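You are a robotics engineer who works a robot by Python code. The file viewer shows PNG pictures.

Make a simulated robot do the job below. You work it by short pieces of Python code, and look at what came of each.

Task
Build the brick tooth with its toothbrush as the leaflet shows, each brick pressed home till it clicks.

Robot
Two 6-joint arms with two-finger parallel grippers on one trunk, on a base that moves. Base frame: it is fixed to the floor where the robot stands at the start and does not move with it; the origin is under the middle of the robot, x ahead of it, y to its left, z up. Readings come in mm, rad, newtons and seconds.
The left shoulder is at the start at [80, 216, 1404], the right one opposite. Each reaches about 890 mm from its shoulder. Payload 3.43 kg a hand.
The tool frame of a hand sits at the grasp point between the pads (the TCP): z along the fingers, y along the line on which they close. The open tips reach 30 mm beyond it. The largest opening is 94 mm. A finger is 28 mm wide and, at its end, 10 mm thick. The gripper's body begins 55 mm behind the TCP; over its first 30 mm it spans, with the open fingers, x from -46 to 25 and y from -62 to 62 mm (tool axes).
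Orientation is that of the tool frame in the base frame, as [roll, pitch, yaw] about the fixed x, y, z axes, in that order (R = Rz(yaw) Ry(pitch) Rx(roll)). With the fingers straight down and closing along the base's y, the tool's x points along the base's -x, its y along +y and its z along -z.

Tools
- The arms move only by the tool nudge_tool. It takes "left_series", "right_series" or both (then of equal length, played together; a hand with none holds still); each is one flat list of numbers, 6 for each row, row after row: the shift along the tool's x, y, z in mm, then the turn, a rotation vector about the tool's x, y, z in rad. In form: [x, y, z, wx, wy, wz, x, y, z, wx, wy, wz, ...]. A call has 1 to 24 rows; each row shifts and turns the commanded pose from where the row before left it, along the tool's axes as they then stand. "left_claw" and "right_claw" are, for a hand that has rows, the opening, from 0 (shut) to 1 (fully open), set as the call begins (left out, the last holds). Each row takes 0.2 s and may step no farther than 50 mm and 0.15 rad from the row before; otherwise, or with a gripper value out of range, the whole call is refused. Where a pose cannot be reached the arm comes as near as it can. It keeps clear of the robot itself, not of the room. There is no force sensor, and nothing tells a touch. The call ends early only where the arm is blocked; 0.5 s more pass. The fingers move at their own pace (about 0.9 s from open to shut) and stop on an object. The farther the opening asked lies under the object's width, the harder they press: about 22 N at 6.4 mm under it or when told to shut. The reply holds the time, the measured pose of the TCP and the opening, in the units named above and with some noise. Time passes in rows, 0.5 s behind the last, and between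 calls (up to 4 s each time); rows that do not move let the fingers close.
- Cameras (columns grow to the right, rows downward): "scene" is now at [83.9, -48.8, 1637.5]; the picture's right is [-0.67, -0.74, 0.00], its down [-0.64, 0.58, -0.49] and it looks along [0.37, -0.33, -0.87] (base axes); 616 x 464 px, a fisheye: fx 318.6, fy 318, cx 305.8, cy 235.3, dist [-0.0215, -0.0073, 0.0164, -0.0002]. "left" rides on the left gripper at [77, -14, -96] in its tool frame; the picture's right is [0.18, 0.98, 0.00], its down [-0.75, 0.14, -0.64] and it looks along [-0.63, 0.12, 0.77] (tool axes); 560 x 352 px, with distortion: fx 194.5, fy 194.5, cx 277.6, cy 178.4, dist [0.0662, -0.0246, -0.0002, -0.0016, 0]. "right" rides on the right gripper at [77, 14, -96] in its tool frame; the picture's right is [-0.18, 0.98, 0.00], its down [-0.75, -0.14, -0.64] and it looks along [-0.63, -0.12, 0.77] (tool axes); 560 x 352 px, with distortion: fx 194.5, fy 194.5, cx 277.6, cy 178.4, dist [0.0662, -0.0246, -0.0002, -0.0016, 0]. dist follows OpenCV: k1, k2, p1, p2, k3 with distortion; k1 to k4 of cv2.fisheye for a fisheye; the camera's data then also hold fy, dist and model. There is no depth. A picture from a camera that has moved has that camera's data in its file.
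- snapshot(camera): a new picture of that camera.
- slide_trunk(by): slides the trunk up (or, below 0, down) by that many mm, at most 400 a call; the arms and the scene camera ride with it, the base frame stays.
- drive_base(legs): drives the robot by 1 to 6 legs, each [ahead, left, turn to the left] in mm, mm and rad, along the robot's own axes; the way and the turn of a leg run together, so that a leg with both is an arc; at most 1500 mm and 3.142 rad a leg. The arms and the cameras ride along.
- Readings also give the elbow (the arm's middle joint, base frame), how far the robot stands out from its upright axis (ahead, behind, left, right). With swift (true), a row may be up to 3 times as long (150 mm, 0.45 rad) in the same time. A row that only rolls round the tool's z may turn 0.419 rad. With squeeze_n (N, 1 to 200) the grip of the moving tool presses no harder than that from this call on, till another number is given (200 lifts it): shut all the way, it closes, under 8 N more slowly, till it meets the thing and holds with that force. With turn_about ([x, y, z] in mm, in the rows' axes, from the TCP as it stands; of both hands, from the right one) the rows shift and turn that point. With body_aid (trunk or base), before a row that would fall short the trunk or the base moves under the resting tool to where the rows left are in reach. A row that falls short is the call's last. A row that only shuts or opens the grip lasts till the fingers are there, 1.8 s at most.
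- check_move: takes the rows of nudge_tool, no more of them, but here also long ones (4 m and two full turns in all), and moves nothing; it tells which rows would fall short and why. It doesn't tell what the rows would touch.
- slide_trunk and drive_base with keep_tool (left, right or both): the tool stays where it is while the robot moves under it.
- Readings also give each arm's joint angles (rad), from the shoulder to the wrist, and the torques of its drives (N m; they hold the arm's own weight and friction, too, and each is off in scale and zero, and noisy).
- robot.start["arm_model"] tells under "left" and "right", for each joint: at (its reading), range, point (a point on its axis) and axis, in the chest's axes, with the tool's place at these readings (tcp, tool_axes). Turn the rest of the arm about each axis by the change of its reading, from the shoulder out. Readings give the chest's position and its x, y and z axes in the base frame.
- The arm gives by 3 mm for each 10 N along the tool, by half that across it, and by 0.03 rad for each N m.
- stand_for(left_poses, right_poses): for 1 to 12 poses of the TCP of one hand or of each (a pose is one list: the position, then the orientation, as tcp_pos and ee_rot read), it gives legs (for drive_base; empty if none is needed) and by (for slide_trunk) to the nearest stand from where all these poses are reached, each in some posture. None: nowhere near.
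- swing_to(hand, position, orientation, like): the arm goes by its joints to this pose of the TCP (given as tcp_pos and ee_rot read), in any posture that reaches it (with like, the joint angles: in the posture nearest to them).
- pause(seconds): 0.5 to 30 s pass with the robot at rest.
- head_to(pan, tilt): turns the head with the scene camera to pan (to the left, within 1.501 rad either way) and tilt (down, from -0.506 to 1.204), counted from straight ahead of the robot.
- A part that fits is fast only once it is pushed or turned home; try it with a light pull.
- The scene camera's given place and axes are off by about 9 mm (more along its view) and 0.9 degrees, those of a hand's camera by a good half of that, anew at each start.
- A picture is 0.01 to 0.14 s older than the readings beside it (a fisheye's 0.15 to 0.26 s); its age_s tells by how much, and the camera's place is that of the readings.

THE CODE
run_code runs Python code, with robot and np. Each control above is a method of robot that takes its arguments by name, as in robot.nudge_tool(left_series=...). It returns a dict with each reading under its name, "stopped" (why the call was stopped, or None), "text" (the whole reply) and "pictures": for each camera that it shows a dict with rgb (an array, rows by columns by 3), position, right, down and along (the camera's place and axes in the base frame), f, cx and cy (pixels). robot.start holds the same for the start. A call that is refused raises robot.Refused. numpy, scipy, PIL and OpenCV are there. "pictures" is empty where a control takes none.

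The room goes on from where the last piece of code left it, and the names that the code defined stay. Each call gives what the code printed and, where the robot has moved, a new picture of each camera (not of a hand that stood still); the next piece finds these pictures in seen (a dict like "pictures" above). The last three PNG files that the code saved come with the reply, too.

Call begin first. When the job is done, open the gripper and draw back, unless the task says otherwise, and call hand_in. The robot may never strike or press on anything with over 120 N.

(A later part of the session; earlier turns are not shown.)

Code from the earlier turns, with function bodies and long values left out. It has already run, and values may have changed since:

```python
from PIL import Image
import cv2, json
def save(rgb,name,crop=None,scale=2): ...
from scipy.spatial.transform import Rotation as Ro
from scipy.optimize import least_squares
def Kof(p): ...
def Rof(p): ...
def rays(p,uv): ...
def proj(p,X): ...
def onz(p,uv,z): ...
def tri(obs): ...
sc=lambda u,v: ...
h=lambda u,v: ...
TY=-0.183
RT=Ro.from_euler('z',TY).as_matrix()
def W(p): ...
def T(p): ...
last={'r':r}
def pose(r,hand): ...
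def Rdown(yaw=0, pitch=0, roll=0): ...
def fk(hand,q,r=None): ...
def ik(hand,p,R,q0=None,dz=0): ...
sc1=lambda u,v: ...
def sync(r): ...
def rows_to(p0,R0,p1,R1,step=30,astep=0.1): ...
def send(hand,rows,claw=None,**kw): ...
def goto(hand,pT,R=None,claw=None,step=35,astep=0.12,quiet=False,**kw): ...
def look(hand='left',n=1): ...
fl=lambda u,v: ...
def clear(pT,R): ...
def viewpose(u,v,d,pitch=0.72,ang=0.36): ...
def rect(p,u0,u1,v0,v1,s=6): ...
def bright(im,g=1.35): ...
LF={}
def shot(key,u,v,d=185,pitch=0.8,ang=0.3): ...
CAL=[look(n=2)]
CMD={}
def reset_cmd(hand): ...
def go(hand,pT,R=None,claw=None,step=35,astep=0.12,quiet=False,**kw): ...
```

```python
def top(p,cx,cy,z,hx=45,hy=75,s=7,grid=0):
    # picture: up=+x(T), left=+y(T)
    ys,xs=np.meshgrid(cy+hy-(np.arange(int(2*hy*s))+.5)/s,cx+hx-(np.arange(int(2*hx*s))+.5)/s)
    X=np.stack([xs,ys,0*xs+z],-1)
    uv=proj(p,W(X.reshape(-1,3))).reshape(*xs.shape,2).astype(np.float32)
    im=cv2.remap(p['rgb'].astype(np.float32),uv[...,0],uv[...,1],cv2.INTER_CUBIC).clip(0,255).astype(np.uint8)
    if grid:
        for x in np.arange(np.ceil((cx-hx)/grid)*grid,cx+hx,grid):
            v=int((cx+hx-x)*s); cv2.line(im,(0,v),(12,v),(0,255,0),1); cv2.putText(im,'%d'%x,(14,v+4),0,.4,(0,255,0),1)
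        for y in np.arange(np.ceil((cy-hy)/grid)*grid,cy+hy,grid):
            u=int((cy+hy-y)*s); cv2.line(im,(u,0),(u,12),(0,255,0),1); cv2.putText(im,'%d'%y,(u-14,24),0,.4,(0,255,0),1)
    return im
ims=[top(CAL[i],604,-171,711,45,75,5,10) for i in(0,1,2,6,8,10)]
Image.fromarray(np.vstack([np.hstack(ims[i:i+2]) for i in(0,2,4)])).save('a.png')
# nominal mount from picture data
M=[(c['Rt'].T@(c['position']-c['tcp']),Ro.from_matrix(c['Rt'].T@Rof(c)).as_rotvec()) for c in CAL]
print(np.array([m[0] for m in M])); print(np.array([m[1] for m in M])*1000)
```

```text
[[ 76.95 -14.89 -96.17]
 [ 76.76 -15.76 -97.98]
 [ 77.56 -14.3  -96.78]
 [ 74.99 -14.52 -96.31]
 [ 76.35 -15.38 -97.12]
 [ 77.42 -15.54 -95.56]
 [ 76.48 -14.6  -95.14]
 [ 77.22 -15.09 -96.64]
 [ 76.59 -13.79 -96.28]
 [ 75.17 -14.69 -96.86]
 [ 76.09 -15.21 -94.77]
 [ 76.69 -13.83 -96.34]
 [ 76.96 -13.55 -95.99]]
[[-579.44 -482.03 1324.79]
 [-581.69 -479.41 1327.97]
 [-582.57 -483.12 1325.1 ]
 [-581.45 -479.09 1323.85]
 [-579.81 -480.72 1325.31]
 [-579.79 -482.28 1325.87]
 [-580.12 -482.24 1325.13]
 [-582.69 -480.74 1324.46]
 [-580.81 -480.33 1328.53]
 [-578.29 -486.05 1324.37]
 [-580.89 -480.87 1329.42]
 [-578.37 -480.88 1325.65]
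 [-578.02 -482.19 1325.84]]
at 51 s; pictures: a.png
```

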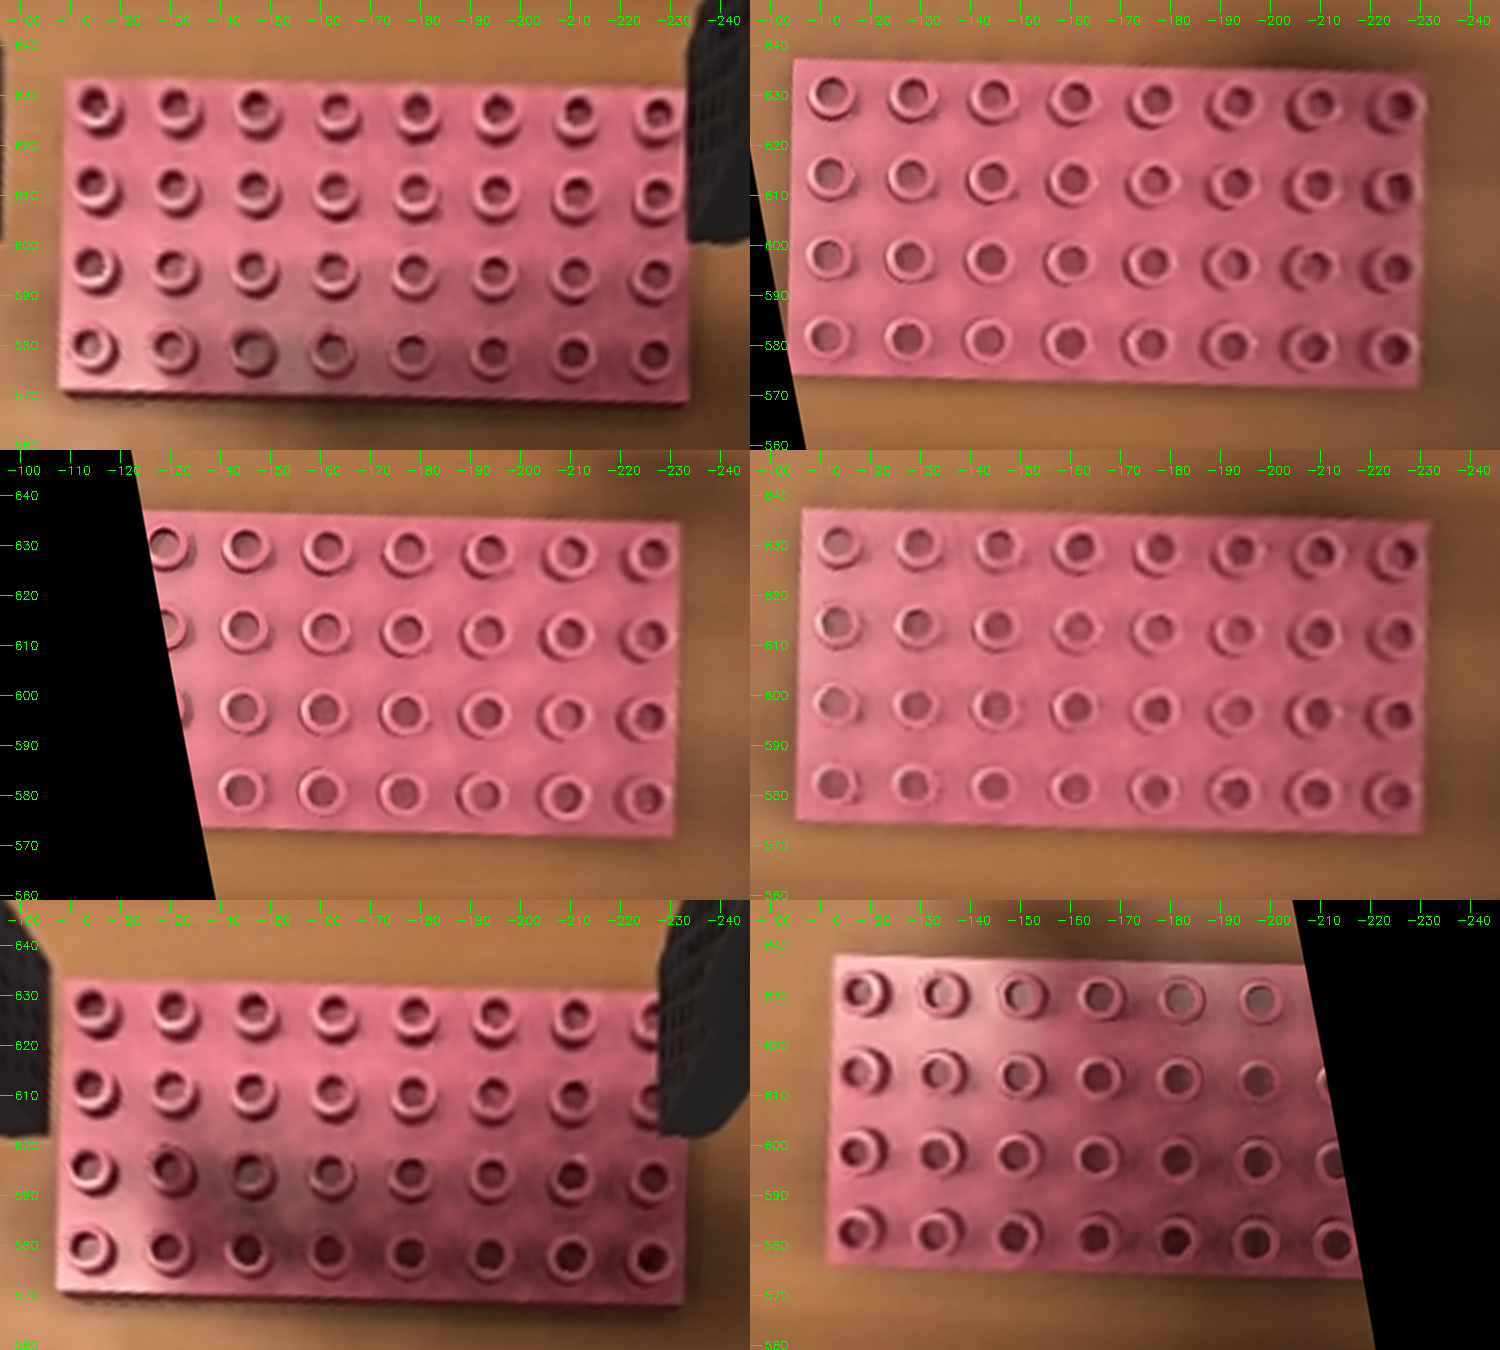

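```python
from scipy.ndimage import map_coordinates, gaussian_filter1d
G=dict(pitch=16.0,H=19.2,Hp=6.4,sh=3.6,ri=3.0,ro=4.7,gap=0.1)
def part(nx,ny,h,kind='box'):
    # frame: origin bottom centre, x long axis; slope falls toward +x
    P=G['pitch']; a=nx*P/2-G['gap']; b=ny*P/2-G['gap']; E=[]
    def line(p,q,typ):
        p=np.array(p,float);q=np.array(q,float);L=np.linalg.norm(q-p);n=max(2,int(L/1.5))
        for t in np.linspace(1.5/L,1-1.5/L,n): E.append((p+(q-p)*t,(q-p)/L,typ))
    studs=[((i-(nx-1)/2)*P,(j-(ny-1)/2)*P) for i in range(nx) for j in range(ny)]
    pl=[((1,0,0),a),((-1,0,0),a),((0,1,0),b),((0,-1,0),b),((0,0,1),h),((0,0,-1),0)]
    at=a
    if kind=='slope':
        lip=G.get('lip',3.4); studs=[q for q in studs if q[0]<0]; at=0
        n=np.array([h-lip,0,a]); n/=np.linalg.norm(n); pl.append((n,n[2]*h))
        for y in(-b,b): line((0,y,h),(a,y,lip),0)
        line((a,-b,lip),(a,b,lip),1)
    for y in(-b,b):
        line((-a,y,h),(at,y,h),0)
        if kind=='arch':
            line((-a,y,0),(-a+P,y,0),2); line((a-P,y,0),(a,y,0),2)
        else: line((-a,y,0),(a,y,0),2)
        for x in(-a,a):
            if kind=='slope' and x>0: continue
            line((x,y,0),(x,y,h),1)
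    for x in(-a,at): line((x,-b,h),(x,b,h),0)
    for x in(-a,a): line((x,-b,0),(x,b,0),2)
    for (x,y) in studs:
        for t in np.linspace(0,2*np.pi,12,endpoint=False):
            E.append((np.array([x+G['ri']*np.cos(t),y+G['ri']*np.sin(t),h+G['sh']]),np.array([-np.sin(t),np.cos(t),0]),3))
    return dict(X=np.array([e[0] for e in E]),t=np.array([e[1] for e in E]),typ=np.array([e[2] for e in E]),N=np.array([p[0] for p in pl],float),D=np.array([p[1] for p in pl],float),studs=np.array(studs),h=h,a=a,b=b,kind=kind)
def occl(m,pos,R,C,X,eps=0.25):
    c=(C-pos)@R; x=(X-pos)@R; d=c-x; L=np.linalg.norm(d,axis=1); d=d/L[:,None]
    den=d@m['N'].T; num=(m['D']-0.03)-x@m['N'].T
    with np.errstate(all='ignore'):
        t=num/den
    t1=np.where(den>1e-9,t,np.inf).min(1); t0=np.where(den<-1e-9,t,-np.inf).max(1)
    hit=(t1>np.maximum(t0,0)+eps*0.2)&(t0<L)
    if len(m['studs']):
        ta=np.maximum((m['h']-x[:,2])/d[:,2],0); tb=(m['h']+G['sh']-0.05-x[:,2])/d[:,2]
        ok=tb>ta; o=m['studs'][None]-x[:,None,:2]; dd=d[:,:2]
        ts=np.clip((o*dd[:,None]).sum(2)/((dd**2).sum(1)[:,None]+1e-9),ta[:,None],np.maximum(tb,ta)[:,None])
        hit|=ok&(np.linalg.norm(o-ts[...,None]*dd[:,None],axis=2).min(1)<G['ro']+0.6)
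    return hit
def prep(p):
    if 'ch' not in p:
        im=np.asarray(p['rgb'],np.float32); p['ch']=np.sqrt(im.clip(0,255)+4)*12
    return p['ch']
def sample(p,uv):
    return cv2.remap(prep(p),uv[...,0].astype(np.float32),uv[...,1].astype(np.float32),cv2.INTER_CUBIC)
def match(p,X,t,typ,w):
    u=proj(p,X); tt=proj(p,X+0.2*t)-u; tt/=np.linalg.norm(tt,axis=1)[:,None]+1e-12; n=np.c_[-tt[:,1],tt[:,0]]
    # for stud rims: make n point outward
    uo=proj(p,X+0.2*np.cross(t,[0,0,1.]))-u; n*=np.where((typ==3)&((uo*n).sum(1)<0),-1,1)[:,None]
    ss=np.arange(-w-1,w+1.01,0.25); pr=0
    for k in(-.7,0,.7): pr=pr+sample(p,u[:,None]+ss[None,:,None]*n[:,None]+k*tt[:,None])/3
    g=gaussian_filter1d(pr,1.6,axis=1,order=1)*4
    mag=np.where((typ==3)[:,None],np.maximum(g.sum(2)/1.732,0),np.linalg.norm(g,axis=2))
    pk=(mag[:,1:-1]>mag[:,:-2])&(mag[:,1:-1]>=mag[:,2:])&(np.abs(ss[1:-1])<=w)
    sc=np.where(pk,mag[:,1:-1]*np.exp(-0.5*(ss[1:-1]/(0.7*w))**2),0); i=sc.argmax(1)+1; ar=np.arange(len(X))
    a,b,c=mag[ar,i-1],mag[ar,i],mag[ar,i+1]; off=ss[i]+0.25*np.clip(0.5*(a-c)/(a-2*b+c-1e-9),-1,1)
    st=np.where(sc.max(1)>0,b,0)
    return u+off[:,None]*n,n,st
def gripmask(p,u,width=None):
    # True where hidden by the gripper (projected boxes) or near the border
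    bad=(u[:,0]<3)|(u[:,0]>556)|(u[:,1]<2)|(u[:,1]>208+(u[:,0]-130)*0.085)
    if 'mask' not in p:
        im=np.asarray(p['rgb'],float); dark=(im.max(2)<95)&(im[...,2]>=im[...,0]*0.85)
        dark=cv2.morphologyEx(dark.astype(np.uint8),cv2.MORPH_CLOSE,np.ones((3,3),np.uint8))
        dark[225:]=1; nn,lab=cv2.connectedComponents(dark); dark=(lab==lab[240,280]).astype(np.uint8)
        p['mask']=cv2.dilate(dark,np.ones((7,7),np.uint8))>0
    ui=np.clip(np.round(u).astype(int),0,[559,351]); return bad|p['mask'][ui[:,1],ui[:,0]]
def visible(p,objs,extra=(),types=(0,1,2,3)):
    out=[]
    for k,(m,pos,R) in enumerate(objs):
        X=m['X']@R.T+pos; v=np.isin(m['typ'],types)&~gripmask(p,proj(p,X))
        for (m2,p2,R2) in list(objs)+list(extra):
            idx=np.where(v)[0]
            if len(idx): v[idx]&=~occl(m2,p2,R2,p['position'],X[idx])
        out.append(v)
    return out
def fit(views,build,x0,ws=(4,3,2,1.5,1.2,1.2),types=(0,1,2,3),prior=None,minst=3,verbose=False):
    # build(x,i)->(camera dict, objs, extra occluders)
    x=np.array(x0,float)
    for w in ws:
        data=[]
        for i in range(len(views)):
            p,objs,extra=build(x,i); vis=visible(p,objs,extra,types)
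            X=np.vstack([m['X'][v]@R.T+pos for (m,pos,R),v in zip(objs,vis)]); t=np.vstack([m['t'][v]@R.T for (m,pos,R),v in zip(objs,vis)]); ty=np.concatenate([m['typ'][v] for (m,_,_),v in zip(objs,vis)])
            if len(X)==0: data.append(None); continue
            q,n,st=match(p,X,t,ty,w); wt=np.sqrt(np.clip((st-minst)/8,0,1))*np.where(ty==2,0.5,1); data.append((vis,q,n,wt,ty))
        def res(x,raw=False):
            o=[]
            for i,d in enumerate(data):
                if d is None: continue
                p,objs,_=build(x,i); X=np.vstack([m['X'][v]@R.T+pos for (m,pos,R),v in zip(objs,d[0])])
                o.append(((proj(p,X)-d[1])*d[2]).sum(1)*(1 if raw else d[3]))
            if prior is not None and not raw: o.append(prior(x))
            return np.concatenate(o)
        o=least_squares(res,x,loss='cauchy',f_scale=max(0.3,w/4),x_scale='jac',max_nfev=12); x=o.x
    e=res(x,True); wt=np.concatenate([d[3] for d in data if d is not None]); ty=np.concatenate([d[4] for d in data if d is not None])
    info=dict(n=len(e),good=float(np.mean((np.abs(e)<0.6)&(wt>0.3))),med=float(np.median(np.abs(e[wt>0.3]))),bias3=float(np.median(e[(ty==3)&(wt>.3)])) if (ty==3).any() else 0)
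    return x,info
def overlay(p,objs,extra=(),s=6,box=None,pad=12,gain=1.1):
    vis=visible(p,objs,extra); U=np.vstack([proj(p,m['X'][v]@R.T+pos) for (m,pos,R),v in zip(objs,vis)])
    if box is None: box=(max(0,int(U[:,0].min()-pad)),max(0,int(U[:,1].min()-pad)),min(560,int(U[:,0].max()+pad)),min(352,int(U[:,1].max()+pad)))
    im=cv2.resize(bright(p['rgb'],gain).astype(np.float32)[box[1]:box[3],box[0]:box[2]],None,fx=s,fy=s,interpolation=cv2.INTER_CUBIC).clip(0,255).astype(np.uint8)
    for u in U: cv2.circle(im,(int(((u[0]-box[0]+.5)*s-.5)*16),int(((u[1]-box[1]+.5)*s-.5)*16)),18,(0,255,0),-1,cv2.LINE_AA,4)
    return im
def tile(ims,name,cols=3):
    H=max(i.shape[0] for i in ims); Wd=max(i.shape[1] for i in ims); rows=-(-len(ims)//cols); o=np.zeros((H*rows,Wd*min(cols,len(ims)),3),np.uint8)
    for k,i in enumerate(ims): o[(k//cols)*H:(k//cols)*H+i.shape[0],(k%cols)*Wd:(k%cols)*Wd+i.shape[1]]=i
    Image.fromarray(o).save(name)
def Rz(yaw): return Ro.from_euler('z',TY+yaw).as_matrix()
PL=part(8,4,6.4)
import time; t0=time.time(); PF=[]
for c in CAL:
    prep(c); gripmask(c,np.zeros((1,2)))
    d=c['Rt'][:,0]; p0=W([604,-171,701])+3.5*d
    b=lambda x,i:(c,[(PL,p0+x[:3],Ro.from_rotvec(x[3:]).as_matrix()@Rz(-np.pi/2-0.017))],[])
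    x,info=fit([c],b,np.zeros(6),prior=lambda x:np.r_[x[3:5]*10]); PF.append(b(x,0)[1][0]); print(T(p0+x[:3]),x[3:]*1000,info)
print(time.time()-t0)
tile([overlay(CAL[i],[PF[i]],s=4) for i in(0,1,7,8,9,10)],'a.png')
```

```text
[ 602.3  -171.04  702.26] [-2.09 12.9  -5.12] {'n': 731, 'good': 0.9534883720930233, 'med': 0.16748751591294794, 'bias3': 0.19569099934835302}
[ 604.38 -167.81  703.3 ] [ 4.44  4.08 -5.51] {'n': 627, 'good': 0.9856459330143541, 'med': 0.12227746763719455, 'bias3': 0.07998122719402558}
[ 604.51 -168.61  703.53] [ 6.74  8.1  -5.19] {'n': 480, 'good': 0.99375, 'med': 0.1215084546104789, 'bias3': 0.043544605772220746}
[ 604.24 -168.17  702.52] [ 9.14 15.01 -3.69] {'n': 562, 'good': 0.9893238434163701, 'med': 0.13252202887204134, 'bias3': 0.08334669046864891}
[ 604.39 -168.21  703.2 ] [ 8.3   0.06 -3.7 ] {'n': 459, 'good': 0.9934640522875817, 'med': 0.14885953375920766, 'bias3': 0.04152274350565634}
[ 604.74 -167.66  701.9 ] [10.27  3.69 -3.82] {'n': 278, 'good': 0.9892086330935251, 'med': 0.12827038753209058, 'bias3': 0.09413929476172837}
[ 605.05 -169.33  701.47] [ 6.29  8.52 -4.07] {'n': 638, 'good': 0.987460815047022, 'med': 0.14041094505671253, 'bias3': 0.12469383364606501}
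[ 603.15 -169.01  703.61] [ 4.89 12.69 -3.85] {'n': 731, 'good': 0.9685362517099864, 'med': 0.11090822837815612, 'bias3': 0.11941133933993343}
[ 601.89 -170.43  702.01] [ 0.15 12.6  -6.45] {'n': 731, 'good': 0.9288645690834473, 'med': 0.16489348555576966, 'bias3': 0.2015993351441257}
[ 603.43 -172.52  702.41] [-2.32 12.28 -5.69] {'n': 706, 'good': 0.886685552407932, 'med': 0.18239399143737597, 'bias3': 0.17131150571214998}
[ 605.25 -173.58  701.37] [-6.87  2.27 -4.89] {'n': 485, 'good': 0.9278350515463918, 'med': 0.16466221911657772, 'bias3': 0.11888837030672714}
[ 604.45 -174.14  701.1 ] [-5.74  1.74 -3.67] {'n': 298, 'good': 0.9060402684563759, 'med': 0.14539875391706658, 'bias3': 0.09922659804912923}
[ 604.96 -174.55  703.03] [-11.26 -12.03  -4.59] {'n': 647, 'good': 0.9629057187017002, 'med': 0.1676568947760349, 'bias3': 0.11668249942868719}
2.627378225326538
at 51 s; pictures: none, as the robot has not moved
```

```python
def scoreG():
    m=part(8,4,G['Hp']); out=[];poses=[]
    for c,(m0,p0,R0) in zip(CAL,PF):
        b=lambda x,i:(c,[(m,p0+x[:3]+[0,0,6.4-G['Hp']],Ro.from_rotvec(x[3:]).as_matrix()@R0)],[])
        x,info=fit([c],b,np.zeros(6),ws=(1.5,1.2),types=(0,3)); out.append((info['med'],info['good'],info['bias3'])); poses.append(b(x,0)[1][0])
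    return np.mean(out,0),poses
np.set_printoptions(precision=3)
for k,vals in [('ri',(2.8,2.9,3.0)),('sh',(2.8,3.2,3.6,4.0,4.4)),('gap',(0,0.1,0.2,0.3))]:
    best=[]
    for v in vals: G[k]=v; sc_=scoreG()[0]; print(k,v,sc_); best.append(sc_[0])
    G[k]=vals[int(np.argmin(best))]
print(G)
```

```text
ri 2.8 [ 0.155  0.972 -0.118]
ri 2.9 [ 0.14   0.978 -0.004]
ri 3.0 [0.143 0.963 0.116]
sh 2.8 [ 0.209  0.917 -0.011]
sh 3.2 [ 0.176  0.958 -0.008]
sh 3.6 [ 0.14   0.978 -0.004]
sh 4.0 [0.113 0.984 0.01 ]
sh 4.4 [0.109 0.987 0.029]
gap 0 [0.12  0.983 0.021]
gap 0.1 [0.109 0.987 0.029]
gap 0.2 [0.103 0.989 0.037]
gap 0.3 [0.104 0.989 0.043]
{'pitch': 16.0, 'H': 19.2, 'Hp': 6.4, 'sh': 4.4, 'ri': 2.9, 'ro': 4.7, 'gap': 0.2}
at 51 s; pictures: none, as the robot has not moved
```

```python
G['sh']=4.3; G['gap']=0.2; G['ri']=2.92
_,PF=scoreG(); PL=part(8,4,6.4)
Rm0=Ro.from_rotvec(np.mean([m[1] for m in M],0)).as_matrix(); tm0=np.array([76.7,-14.4,-96.2])
def handeye(src):
    def cam(c,x):
        if src=='pic': Rt=Rof(c)@Rm0.T; tcp=c['position']-Rt@tm0
        else: Rt=c['Rt']; tcp=c['tcp']
        q=dict(c); Rc=Rt@Ro.from_rotvec(x[3:6]).as_matrix()@Rm0
        q['position']=tcp+Rt@(tm0+x[:3]); q['right'],q['down'],q['along']=Rc.T; return q
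    Xs=np.c_[PL['studs'],np.full(32,6.4+G['sh'])]
    obs=[proj(c,Xs@R.T+p) for c,(m,p,R) in zip(CAL,PF)]; ok=[~gripmask(c,u) for c,u in zip(CAL,obs)]
    def res(x,sep=False):
        X=Xs@(Ro.from_rotvec([x[10],x[11],0]).as_matrix()@Rz(-np.pi/2+x[9])).T+W(x[6:9])
        o=[(proj(cam(c,x),X)-u)[k] for c,u,k in zip(CAL,obs,ok)]
        return o if sep else np.concatenate([a.ravel() for a in o]+[x[10:12]*3000])
    o=least_squares(res,np.r_[np.zeros(6),604,-171,701,-0.02,0,0],x_scale='jac')
    print(src,o.x[:3],o.x[3:6]*1000,o.x[6:],'rms',np.sqrt(np.mean(o.fun**2))); print(np.array([a.mean(0) for a in res(o.x,True)]).T); return o.x
xp=handeye('pic'); xt=handeye('tcp')
```

```text
pic [-0.947  1.961  3.895] [ 10.476 -10.191   5.504] [ 604.697 -171.076  699.128   -0.025   -0.       0.   ] rms 0.5714251560468083
[[ 0.386  0.318 -0.024 -0.492  1.611 -0.415  0.068 -0.258 -0.581  0.326  0.645 -0.493 -1.03 ]
 [-0.252  0.572 -0.354 -0.106  0.017 -0.022  0.173 -0.654  0.411 -0.745  0.646 -0.063  0.375]]
tcp [-0.559  1.529  2.382] [ 11.745 -14.657  -1.944] [ 604.658 -171.147  700.887   -0.019   -0.       0.   ] rms 0.7768398335017754
[[-0.227 -0.491  0.947 -0.145  1.024 -1.222 -0.241 -0.167  0.287 -0.985  0.225  1.035  0.2  ]
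 [-1.017  0.7   -0.732  1.65   0.23  -0.878 -0.822 -1.044  0.259  1.17   0.402 -0.174 -0.416]]
at 51 s; pictures: none, as the robot has not moved
```

```python
cl=[([604,-215,765],-1.57,0,0),([620,-200,800],-1.2,0,0),([585,-215,790],-1.9,0.0,0.0),([604,-240,790],-1.57,0.3,0),([604,-170,790],-1.57,-0.25,0),([604,-200,780],-0.8,0,0),([604,-171,770],0,0,0),([604,-150,780],0.8,0,0),([604,-130,770],1.57,0,0),([590,-110,800],1.57,0.25,0),([604,-140,790],1.9,0,0)]
for c,(pT,y,pi_,ro_) in zip(CAL[2:],cl):
    Rt=Rof(c)@Rm0.T; tcp=c['position']-Rt@tm0; R=Rdown(y,pi_,ro_)
    print('pic-cmd',T(tcp)-pT,RT.T@Ro.from_matrix(Rt@R.T).as_rotvec()*1000,'  tcp-cmd',T(c['tcp'])-pT,RT.T@Ro.from_matrix(c['Rt']@R.T).as_rotvec()*1000)
# vision-derived tool pose, using the pic calibration
def vis_tool(c,obj,x):
    Rp=Rz(-np.pi/2+x[9]); pp=W(x[6:9]); _,p,R=obj
    D=Rp@R.T; Rc=D@Rof(c); pc=D@(c['position']-p)+pp
    Rt=Rc@(Ro.from_rotvec(x[3:6]).as_matrix()@Rm0).T; return pc-Rt@(tm0+x[:3]),Rt
for c,o,(pT,y,pi_,ro_) in zip(CAL[2:],PF[2:],cl):
    tcp,Rt=vis_tool(c,o,xp); R=Rdown(y,pi_,ro_)
    print('vis-cmd',T(tcp)-pT,RT.T@Ro.from_matrix(Rt@R.T).as_rotvec()*1000)
```

```text
pic-cmd [-2.88   0.186  1.583] [-0.539  4.028  2.785]   tcp-cmd [-3.06  -0.438  0.8  ] [1.991 4.597 2.412]
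pic-cmd [ 0.074 -0.025  0.97 ] [-1.196  5.1    2.162]   tcp-cmd [-0.715  1.381  0.9  ] [-2.387  6.145 -0.593]
pic-cmd [-2.413  0.152  1.87 ] [3.828 5.783 5.149]   tcp-cmd [-1.45   0.106  1.   ] [3.065 5.922 4.411]
pic-cmd [-1.591  0.516  0.699] [0.77  5.966 2.264]   tcp-cmd [-0.353  0.045  1.5  ] [0.984 5.347 2.757]
pic-cmd [-0.552 -1.502 -0.76 ] [1.496 6.977 5.632]   tcp-cmd [-0.309 -1.504  0.3  ] [1.984 6.391 5.045]
pic-cmd [-0.388 -0.05   1.247] [-0.581  9.13   5.189]   tcp-cmd [ 0.201 -0.088  0.7  ] [-0.984 11.039  3.437]
pic-cmd [-1.965  0.009  1.037] [-0.802  5.911 -1.586]   tcp-cmd [-2.017 -0.617  1.   ] [-2.594  4.999  0.414]
pic-cmd [-0.637 -0.282  0.646] [1.043 5.172 0.27 ]   tcp-cmd [-2.368 -1.037 -0.1  ] [2.397 9.648 0.571]
pic-cmd [-0.513  0.493 -0.256] [1.354 9.455 0.623]   tcp-cmd [-1.361 -0.104  1.2  ] [1.992 7.595 3.6  ]
pic-cmd [-0.373  0.212  2.17 ] [2.447 4.282 3.966]   tcp-cmd [0.106 0.357 2.2  ] [3.997 5.418 3.987]
pic-cmd [-1.839 -0.591  1.493] [ 1.776  4.457 -1.784]   tcp-cmd [-1.347 -0.068  1.8  ] [ 1.982  6.584 -1.396]
vis-cmd [-3.455 -0.136  0.751] [ 5.72  -7.339  5.708]
vis-cmd [-1.39  -0.85   1.211] [ 6.401 -6.347  3.604]
vis-cmd [-2.062 -0.064  1.393] [ 3.009 -6.044  6.327]
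vis-cmd [-2.581 -0.16   0.724] [10.237 -3.887  6.798]
vis-cmd [-1.697 -1.857  0.551] [ 7.395 -6.954  4.523]
vis-cmd [-1.149 -0.935  0.308] [11.349  3.36   6.44 ]
vis-cmd [-1.599 -1.166  1.521] [9.546 8.084 1.407]
vis-cmd [-0.604 -0.887  0.656] [ 5.007 14.361  3.54 ]
vis-cmd [-0.577  0.73   0.91 ] [-2.082 16.964  3.44 ]
vis-cmd [0.601 0.825 2.738] [-7.428 11.848  7.517]
vis-cmd [-0.24   0.519  1.112] [-2.923 18.214  0.988]
at 51 s; pictures: none, as the robot has not moved
```

```python
def toolpose(c):
    Rt=Rof(c)@Rm0.T; tcp=c['position']-Rt@tm0
    Rm=Ro.from_matrix([Rt,c['Rt']]).mean().as_matrix(); return (tcp+c['tcp'])/2,Rm
def camat(c,tcp,Rt,he):
    q=dict(c); Rc=Rt@Ro.from_rotvec(he[3:6]).as_matrix()@Rm0
    q['position']=tcp+Rt@(tm0+he[:3]); q['right'],q['down'],q['along']=Rc.T; q['tcp']=tcp; q['Rt']=Rt; return q
TP=[toolpose(c) for c in CAL]; n=len(CAL)
def mk(x,i):
    d=x[14+6*i:20+6*i]; tcp,Rt=TP[i]
    q=camat(CAL[i],tcp+d[:3],Ro.from_rotvec(d[3:]).as_matrix()@Rt,x[:6]); q['f']=194.5*(1+x[12]); q['fy']=q['f']
    return q,[(PL,W(x[6:9]),Ro.from_rotvec([x[10],x[11],0]).as_matrix()@Rz(-np.pi/2+x[9]))],[]
Xs=np.c_[PL['studs'],np.full(32,6.4+G['sh'])]
obs=[proj(c,Xs@R.T+p) for c,(m,p,R) in zip(CAL,PF)]; ok=[~gripmask(c,u) for c,u in zip(CAL,obs)]
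def solve(ffree,pfree):
    def res(x):
        o=[]
        for i in range(n):
            q,[(m,p,R)],_=mk(x,i); o.append((proj(q,Xs*[1+x[13],1+x[13],1]@R.T+p)-obs[i])[ok[i]].ravel()/0.12)
        d=x[14:].reshape(-1,6)
        return np.concatenate(o+[d[:,:3].ravel()/0.45,d[:,3:].ravel()/0.0013,x[10:12]/0.001,x[:3]/4,x[3:6]/0.008,[x[12]/ffree,x[13]/pfree]])
    o=least_squares(res,np.r_[np.zeros(6),604,-171,701,-0.02,0,0,0,0,np.zeros(6*n)],x_scale='jac')
    sd=np.sqrt(np.diag(np.linalg.inv(o.jac.T@o.jac)))
    print('he',o.x[:3],o.x[3:6]*1000,'plate',o.x[6:12],'f,scale',o.x[12:14],'cost',o.cost,'\n sd',sd[:3],sd[3:6]*1000,sd[6:9],sd[12:14]); d=o.x[14:].reshape(-1,6); print(' pose resid',d[:,:3].std(0),d[:,3:].std(0)*1000); return o.x
x1=solve(1e-5,1e-5); x2=solve(1e-5,0.02); x3=solve(0.02,0.02)
```

```text
he [-1.807 -0.141  3.077] [ 0.243 -5.579  0.631] plate [ 604.715 -171.04   699.63    -0.022   -0.001    0.001] f,scale [-0. -0.] cost 24.247191545038014 
 sd [0.184 0.248 0.997] [0.881 0.772 3.461] [0.137 0.145 0.996] [0. 0.]
 pose resid [0.415 0.335 0.43 ] [0.5   0.261 0.574]
he [-2.015 -0.088  2.909] [ 0.245 -5.574  0.616] plate [ 604.67  -171.051  700.509   -0.022   -0.001    0.001] f,scale [-0.    -0.004] cost 24.009960737472476 
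 sd [0.353 0.259 1.026] [0.881 0.772 3.469] [0.152 0.145 1.617] [0.    0.006]
 pose resid [0.411 0.339 0.423] [0.495 0.272 0.574]
he [-2.055 -0.079  2.93 ] [ 0.256 -5.619  0.634] plate [ 604.671 -171.052  700.508   -0.022   -0.001    0.001] f,scale [-0.001 -0.004] cost 23.757668215007897 
 sd [0.357 0.26  1.026] [0.881 0.775 3.469] [0.152 0.145 1.617] [0.001 0.006]
 pose resid [0.41  0.338 0.416] [0.49  0.267 0.573]
at 51 s; pictures: none, as the robot has not moved
```

```python
HE=np.r_[-1.85,-0.13,3.0,0.00025,-0.0056,0.0006]; ZT=699.8
def see(n=2,settle=True):
    if settle: sync(robot.pause(seconds=0.5))
    c=look(n=n); prep(c); gripmask(c,np.zeros((1,2))); tcp,Rt=toolpose(c); q=camat(c,tcp,Rt,HE); q['raw']=c; q['w']=last['r']['left_gripper_width']; return q
for k,uv in dict(w22a=(225,274),w22b=(279,309),arch=(235,301),blue=(202,300),w24a=(161,296),sl1=(160,267),grey=(191,255),w24b=(167,228),w22c=(183,219),sl2=(200,216),red=(326,313),pink=(294,278),FL=(140,321),FR=(360,325),BL=(163,209)).items():
    print(k,T(onz(seen['scene'],uv,715 if k not in('red','pink','FL','FR','BL') else 704)[0])-[31,-7,0])
for uv,z in [((68,215),550),((45,250),550),((85,198),550),((120,272),0),((80,285),0),((95,283),0)]: print(T(onz(seen['scene'],uv,z)[0]))
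go('left',[560,-100,830],Rdown(0,0))
V=see()
tile([top(V,560,-70,ZT+23.5,130,230,3,20)],'a.png')
```

```text
w22a [609.809  46.894 715.   ]
w22b [ 490.549 -135.931  715.   ]
arch [515.137   4.257 715.   ]
blue [514.951 114.755 715.   ]
w24a [521.987 265.706 715.   ]
sl1 [631.372 292.731 715.   ]
grey [681.125 180.429 715.   ]
w24b [796.995 302.86  715.   ]
w22c [837.22 244.04 715.  ]
sl2 [849.411 176.215 715.   ]
red [ 480.038 -280.379  704.   ]
pink [ 601.655 -180.958  704.   ]
FL [430.398 336.392 704.   ]
FR [ 437.281 -383.682  704.   ]
BL [897.56 351.48 704.  ]
[1040.058 1061.491  550.   ]
[ 817.739 1137.078  550.   ]
[1152.159  982.229  550.   ]
[978.215 975.8     0.   ]
[ 864.065 1300.342    0.   ]
[ 887.76  1165.738   -0.   ]
left at [ 558.704 -101.522  830.9  ] err [-1.296 -1.522  0.9  ] rot err [2.584 5.004 3.401] w 93.9
at 55 s; pictures: scene, left, a.png
```

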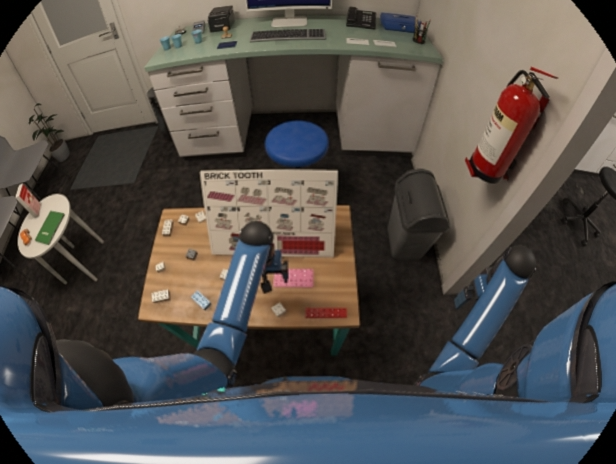

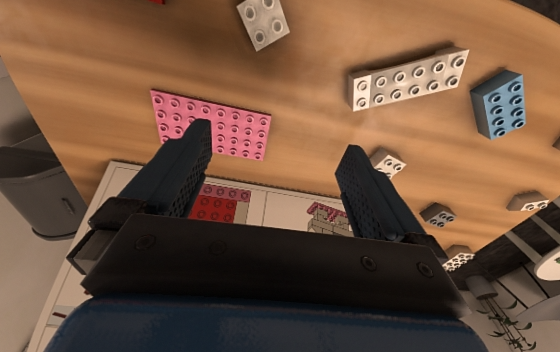

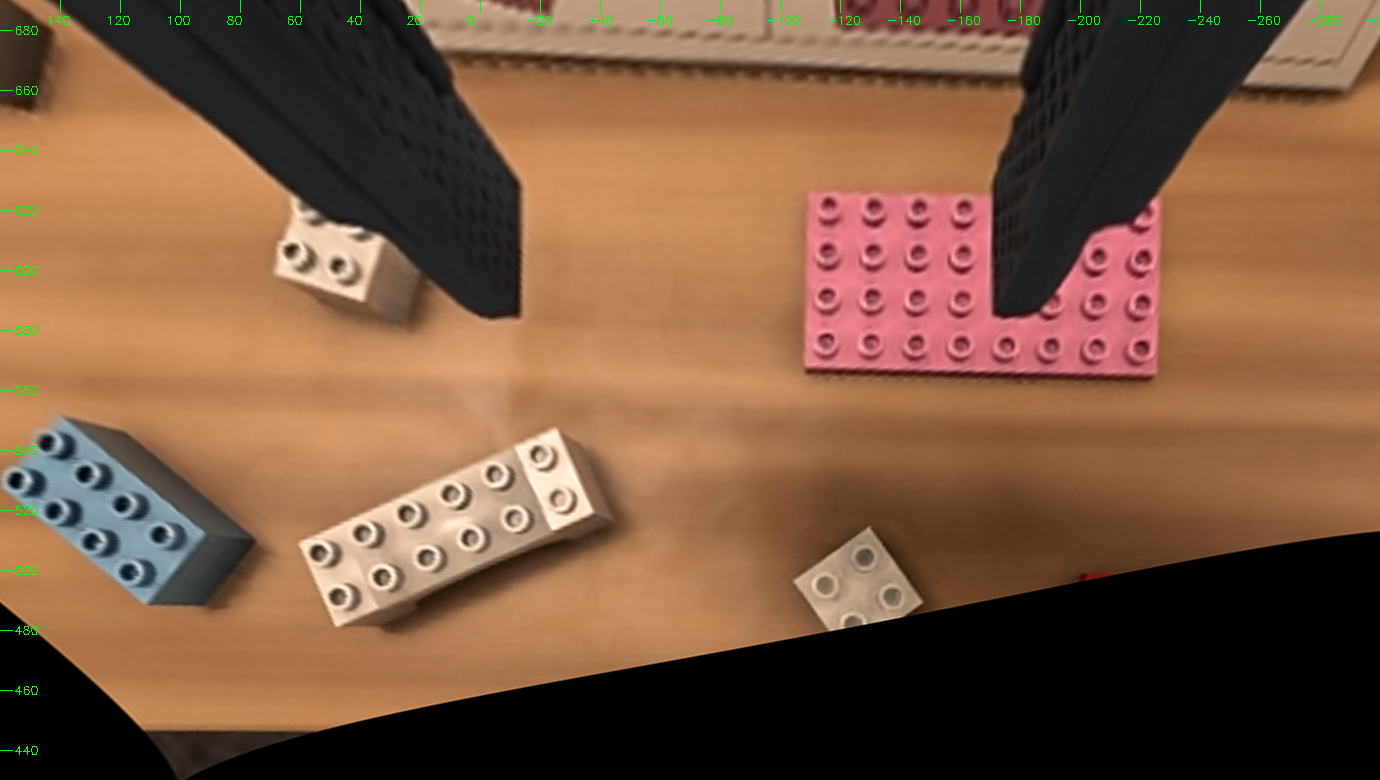

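```python
p_,R_c=CMD['left']; CMD['left']=(p_+RT@np.array([-1.2,-0.1,1.0]),Ro.from_rotvec(RT@np.array([1.2,6.0,2.0])*1e-3).as_matrix()@R_c)
MOD=dict(b22=part(2,2,19.2),b24=part(4,2,19.2),arch=part(6,2,19.2,'arch'),slope=part(2,2,19.2,'slope'),red=part(8,2,6.4),pink=PL)
def coarse(v,m,xy,yaw,z,rng=6,ar=0.15):
    ch=prep(v); gx=cv2.Sobel(ch,cv2.CV_32F,1,0,ksize=3)/8; gy=cv2.Sobel(ch,cv2.CV_32F,0,1,ksize=3)/8
    vis=visible(v,[(m,W([*xy,z]),Rz(yaw))],types=(0,1,3))[0]; X=m['X'][vis]; t=m['t'][vis]; ty=m['typ'][vis]; best=(-1,)
    dxy=np.array([(a,b,0) for a in np.arange(-rng,rng+.1,.75) for b in np.arange(-rng,rng+.1,.75)])
    for da in np.arange(-ar,ar+1e-6,0.03 if m['a']<35 else 0.015):
        R=Rz(yaw+da); Xw=X@R.T+W([*xy,z]); u=proj(v,Xw); tt=proj(v,Xw+0.2*t@R.T)-u; tt/=np.linalg.norm(tt,axis=1)[:,None]; nn=np.c_[-tt[:,1],tt[:,0]]
        U=proj(v,(Xw[None]+(dxy@RT.T)[:,None]).reshape(-1,3)).reshape(len(dxy),-1,2).astype(np.float32)
        g=cv2.remap(gx,U[...,0],U[...,1],1)*nn[None,:,0,None]+cv2.remap(gy,U[...,0],U[...,1],1)*nn[None,:,1,None]
        sc=np.minimum(np.linalg.norm(g,axis=2),20).mean(1); i=sc.argmax()
        if sc[i]>best[0]: best=(sc[i],np.array(xy)+dxy[i,:2],yaw+da)
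    return best
def locate(v,m,xy,yaw,rng=6,ar=0.15,zs=1.0):
    _,xy,yaw=coarse(v,m,xy,yaw,ZT,rng,ar)
    b=lambda x,i:(v,[(m,W(x[:3]),Rz(x[3]))],[])
    x,info=fit([v],b,[*xy,ZT,yaw],ws=(2.5,2,1.5,1.2,1.2),prior=lambda x:np.array([(x[2]-ZT)/zs*0.3]))
    print('located',x,info); return x,b(x,0)[1]
go('left',[493,-126,ZT+70],Rdown(-0.974))
V=see(); x,ob=locate(V,MOD['b22'],[493,-126],-0.974,zs=100)
print(T(V['tcp']))
tile([overlay(V,ob,s=10)],'a.png')
```

```text
left at [ 492.723 -127.462  771.5  ] err [-0.277 -1.462  1.7  ] rot err [ 2.844 -2.412 -1.594] w 93.9
located [ 492.609 -125.437  700.749   -0.957] {'n': 175, 'good': 0.9485714285714286, 'med': 0.1239280211044279, 'bias3': 0.11211838052611865}
[ 492.641 -126.439  771.639]
at 58 s; pictures: scene, left, a.png
```

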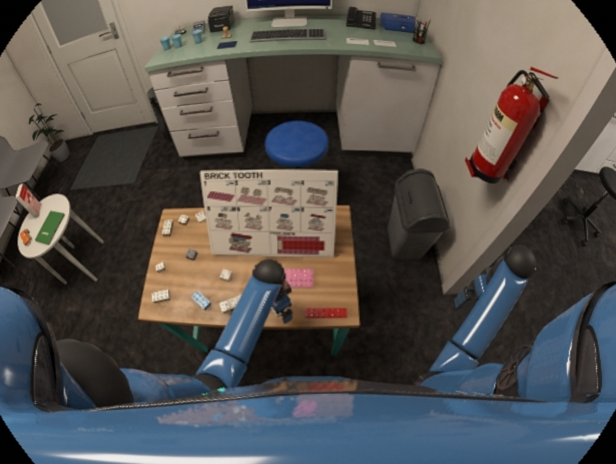

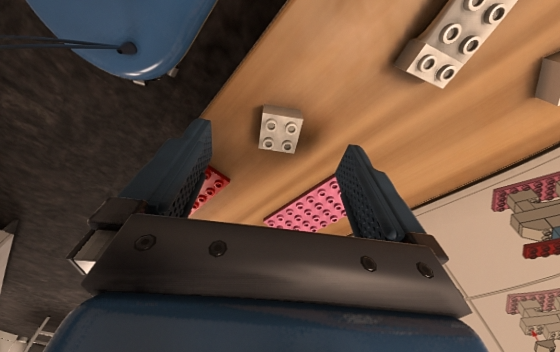

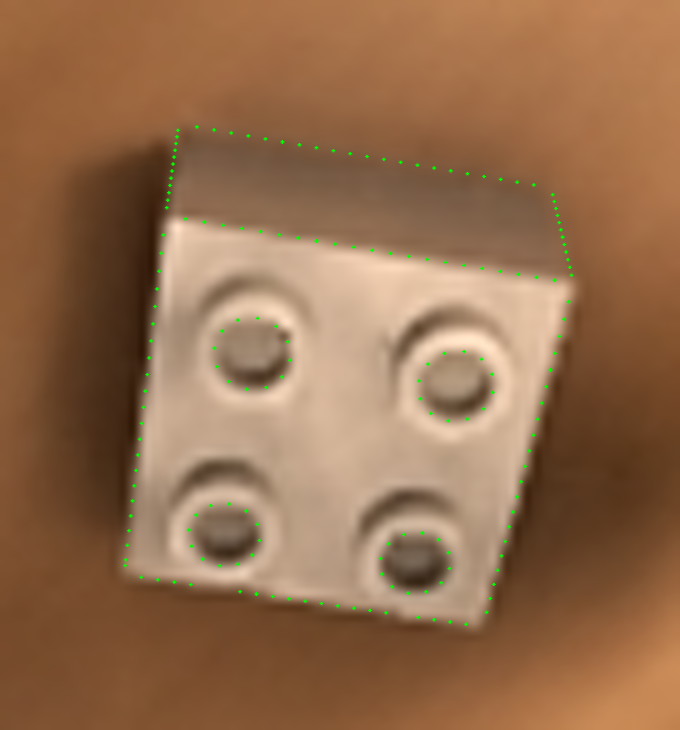

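```python
def toolpts(v,pts): return proj(v,v['tcp']+np.asarray(pts,float)@v['Rt'].T)
def ovf(v,objs,box=(200,50,360,220),s=6,extra=()):
    im=overlay(v,objs,extra,s=s,box=box); w=v['w']/2
    for u in toolpts(v,[[x,y,30] for x in(-14,0,14) for y in(-w,w)]+[[0,0,0]]):
        cv2.circle(im,(int((u[0]-box[0]+.5)*s),int((u[1]-box[1]+.5)*s)),3,(255,255,0),-1)
    return im
go('left',[x[0],x[1],ZT+37],Rdown(x[3]),claw=0.55,step=12)
V=see(); x,ob=locate(V,MOD['b22'],x[:2],x[3],rng=2,ar=.03,zs=100)
print(T(V['tcp']))
tile([ovf(V,ob)],'a.png')
```

```text
left at [ 492.96  -125.995  737.9  ] err [ 0.35  -0.558  1.1  ] rot err [4.763 0.189 0.99 ] w 52.1
located [ 493.01  -124.609  701.009   -0.957] {'n': 202, 'good': 0.9207920792079208, 'med': 0.10679410082999033, 'bias3': 0.06118867542929468}
[ 492.361 -125.856  738.132]
at 59 s; pictures: scene, left, a.png
```

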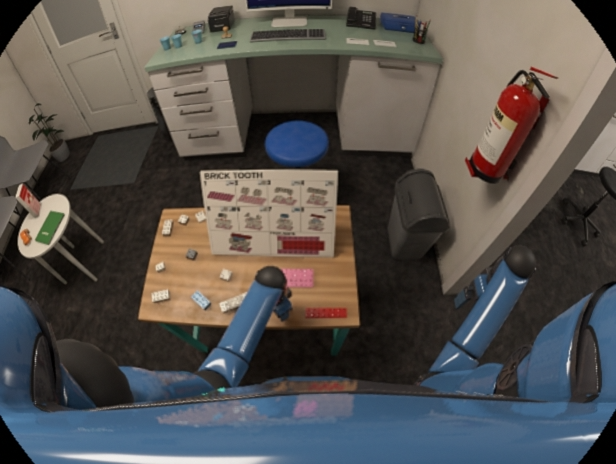

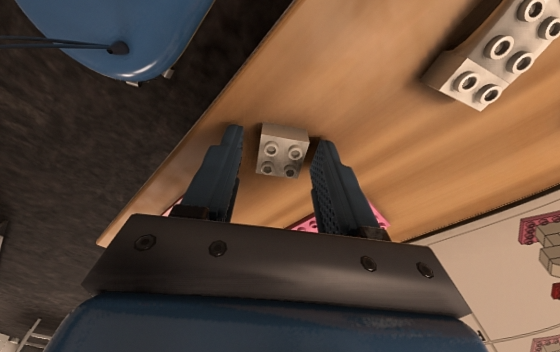

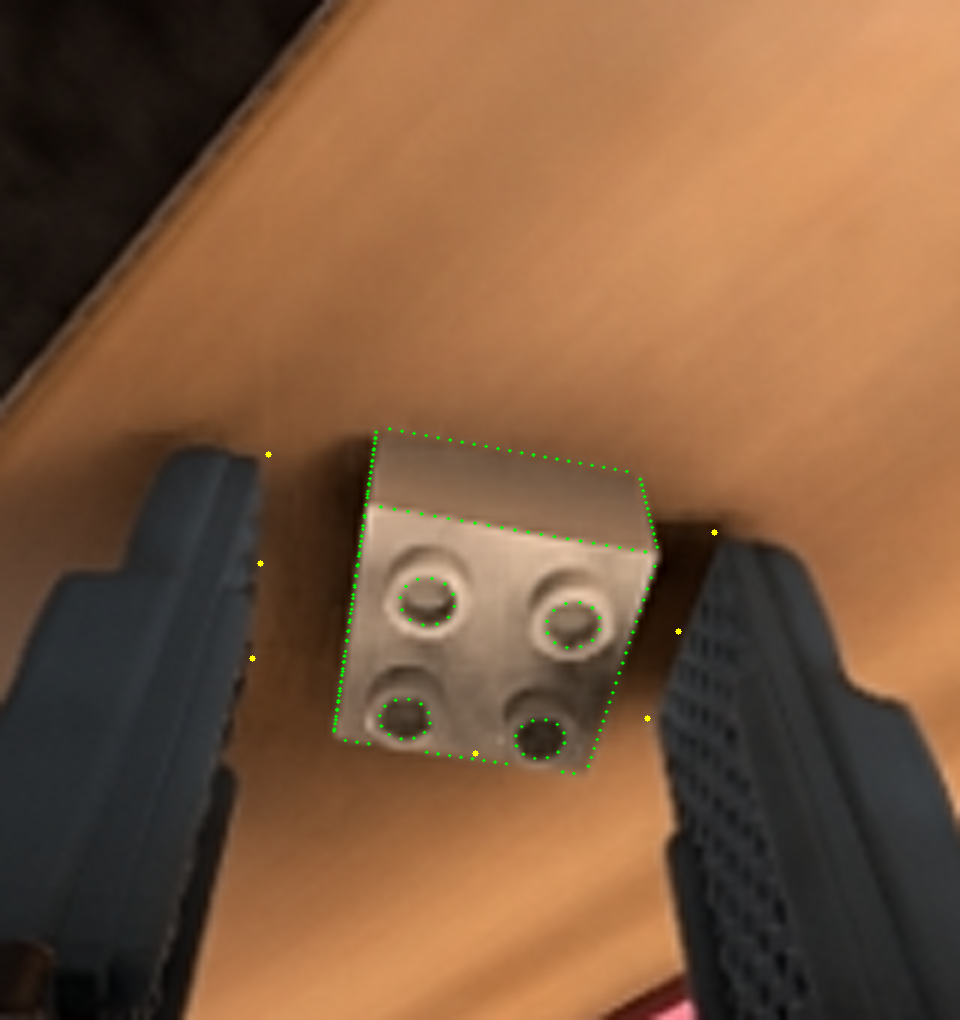

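```python
def rel(d=(0,0,0),dyaw=0,rot=None,claw=None,step=12,quiet=True,**kw):
    p,R=CMD['left']; Rn=Ro.from_rotvec([0,0,dyaw]).as_matrix()@R
    if rot is not None: Rn=Ro.from_rotvec(rot).as_matrix()@Rn
    return go('left',T(p)+np.asarray(d,float),Rn,claw=claw,step=step,quiet=quiet,**kw)
def grip(c,**kw):
    r=send('left',[[0]*6],c,**kw); print('width',r['left_gripper_width']); return r
def intool(v,o): m,p,R=o; return v['Rt'].T@(p-v['tcp']),v['Rt'].T@R
def inhand(v,m,h0,ws=(2.5,2,1.5,1.2,1.2),rs=0.02,zs=2.0):
    t0,R0=h0
    b=lambda x,i:(v,[(m,v['tcp']+v['Rt']@(t0+x[:3]),v['Rt']@Ro.from_rotvec(x[3:]).as_matrix()@R0)],[])
    x,info=fit([v],b,np.zeros(6),ws=ws,prior=lambda x:np.r_[x[3:]/rs*0.3,x[2]/zs*0.3]); o=b(x,0)[1][0]; hh=intool(v,o)
    print('in hand',hh[0],'tilt mrad',hrot(hh[1])*1000,info); return hh,o
def hrot(Rh):
    F=np.diag([-1.,1,-1]) if Rh[0,0]<0 else np.diag([1.,-1,-1]); return Ro.from_matrix(Rh@F.T).as_rotvec()
rel([0.5,1.0,-1.0])
grip(0.4); grip(0)
V=see(); h0=intool(V,(None,W([x[0],x[1],x[2]]),Rz(x[3]))); h0[0][1]=0; print(h0[0])
H0,o=inhand(V,MOD['b22'],h0); im1=ovf(V,[o])
rel([0,0,30]); V=see(); H1,o=inhand(V,MOD['b22'],H0); print(V['w'])
tile([im1,ovf(V,[o])],'a.png')
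```

```text
width 38.0
width 30.7
[ 1.255  0.    35.736]
in hand [-0.093 -0.028 36.098] tilt mrad [ 3.32  -1.198 -1.73 ] {'n': 143, 'good': 0.8041958041958042, 'med': 0.15907047455491571, 'bias3': 0.020638911443488728}
in hand [-0.355  0.024 36.349] tilt mrad [ 3.481 -6.492 -2.018] {'n': 143, 'good': 0.9090909090909091, 'med': 0.1926424418131508, 'bias3': 0.02751554809046287}
30.7
at 63 s; pictures: scene, left, a.png
```

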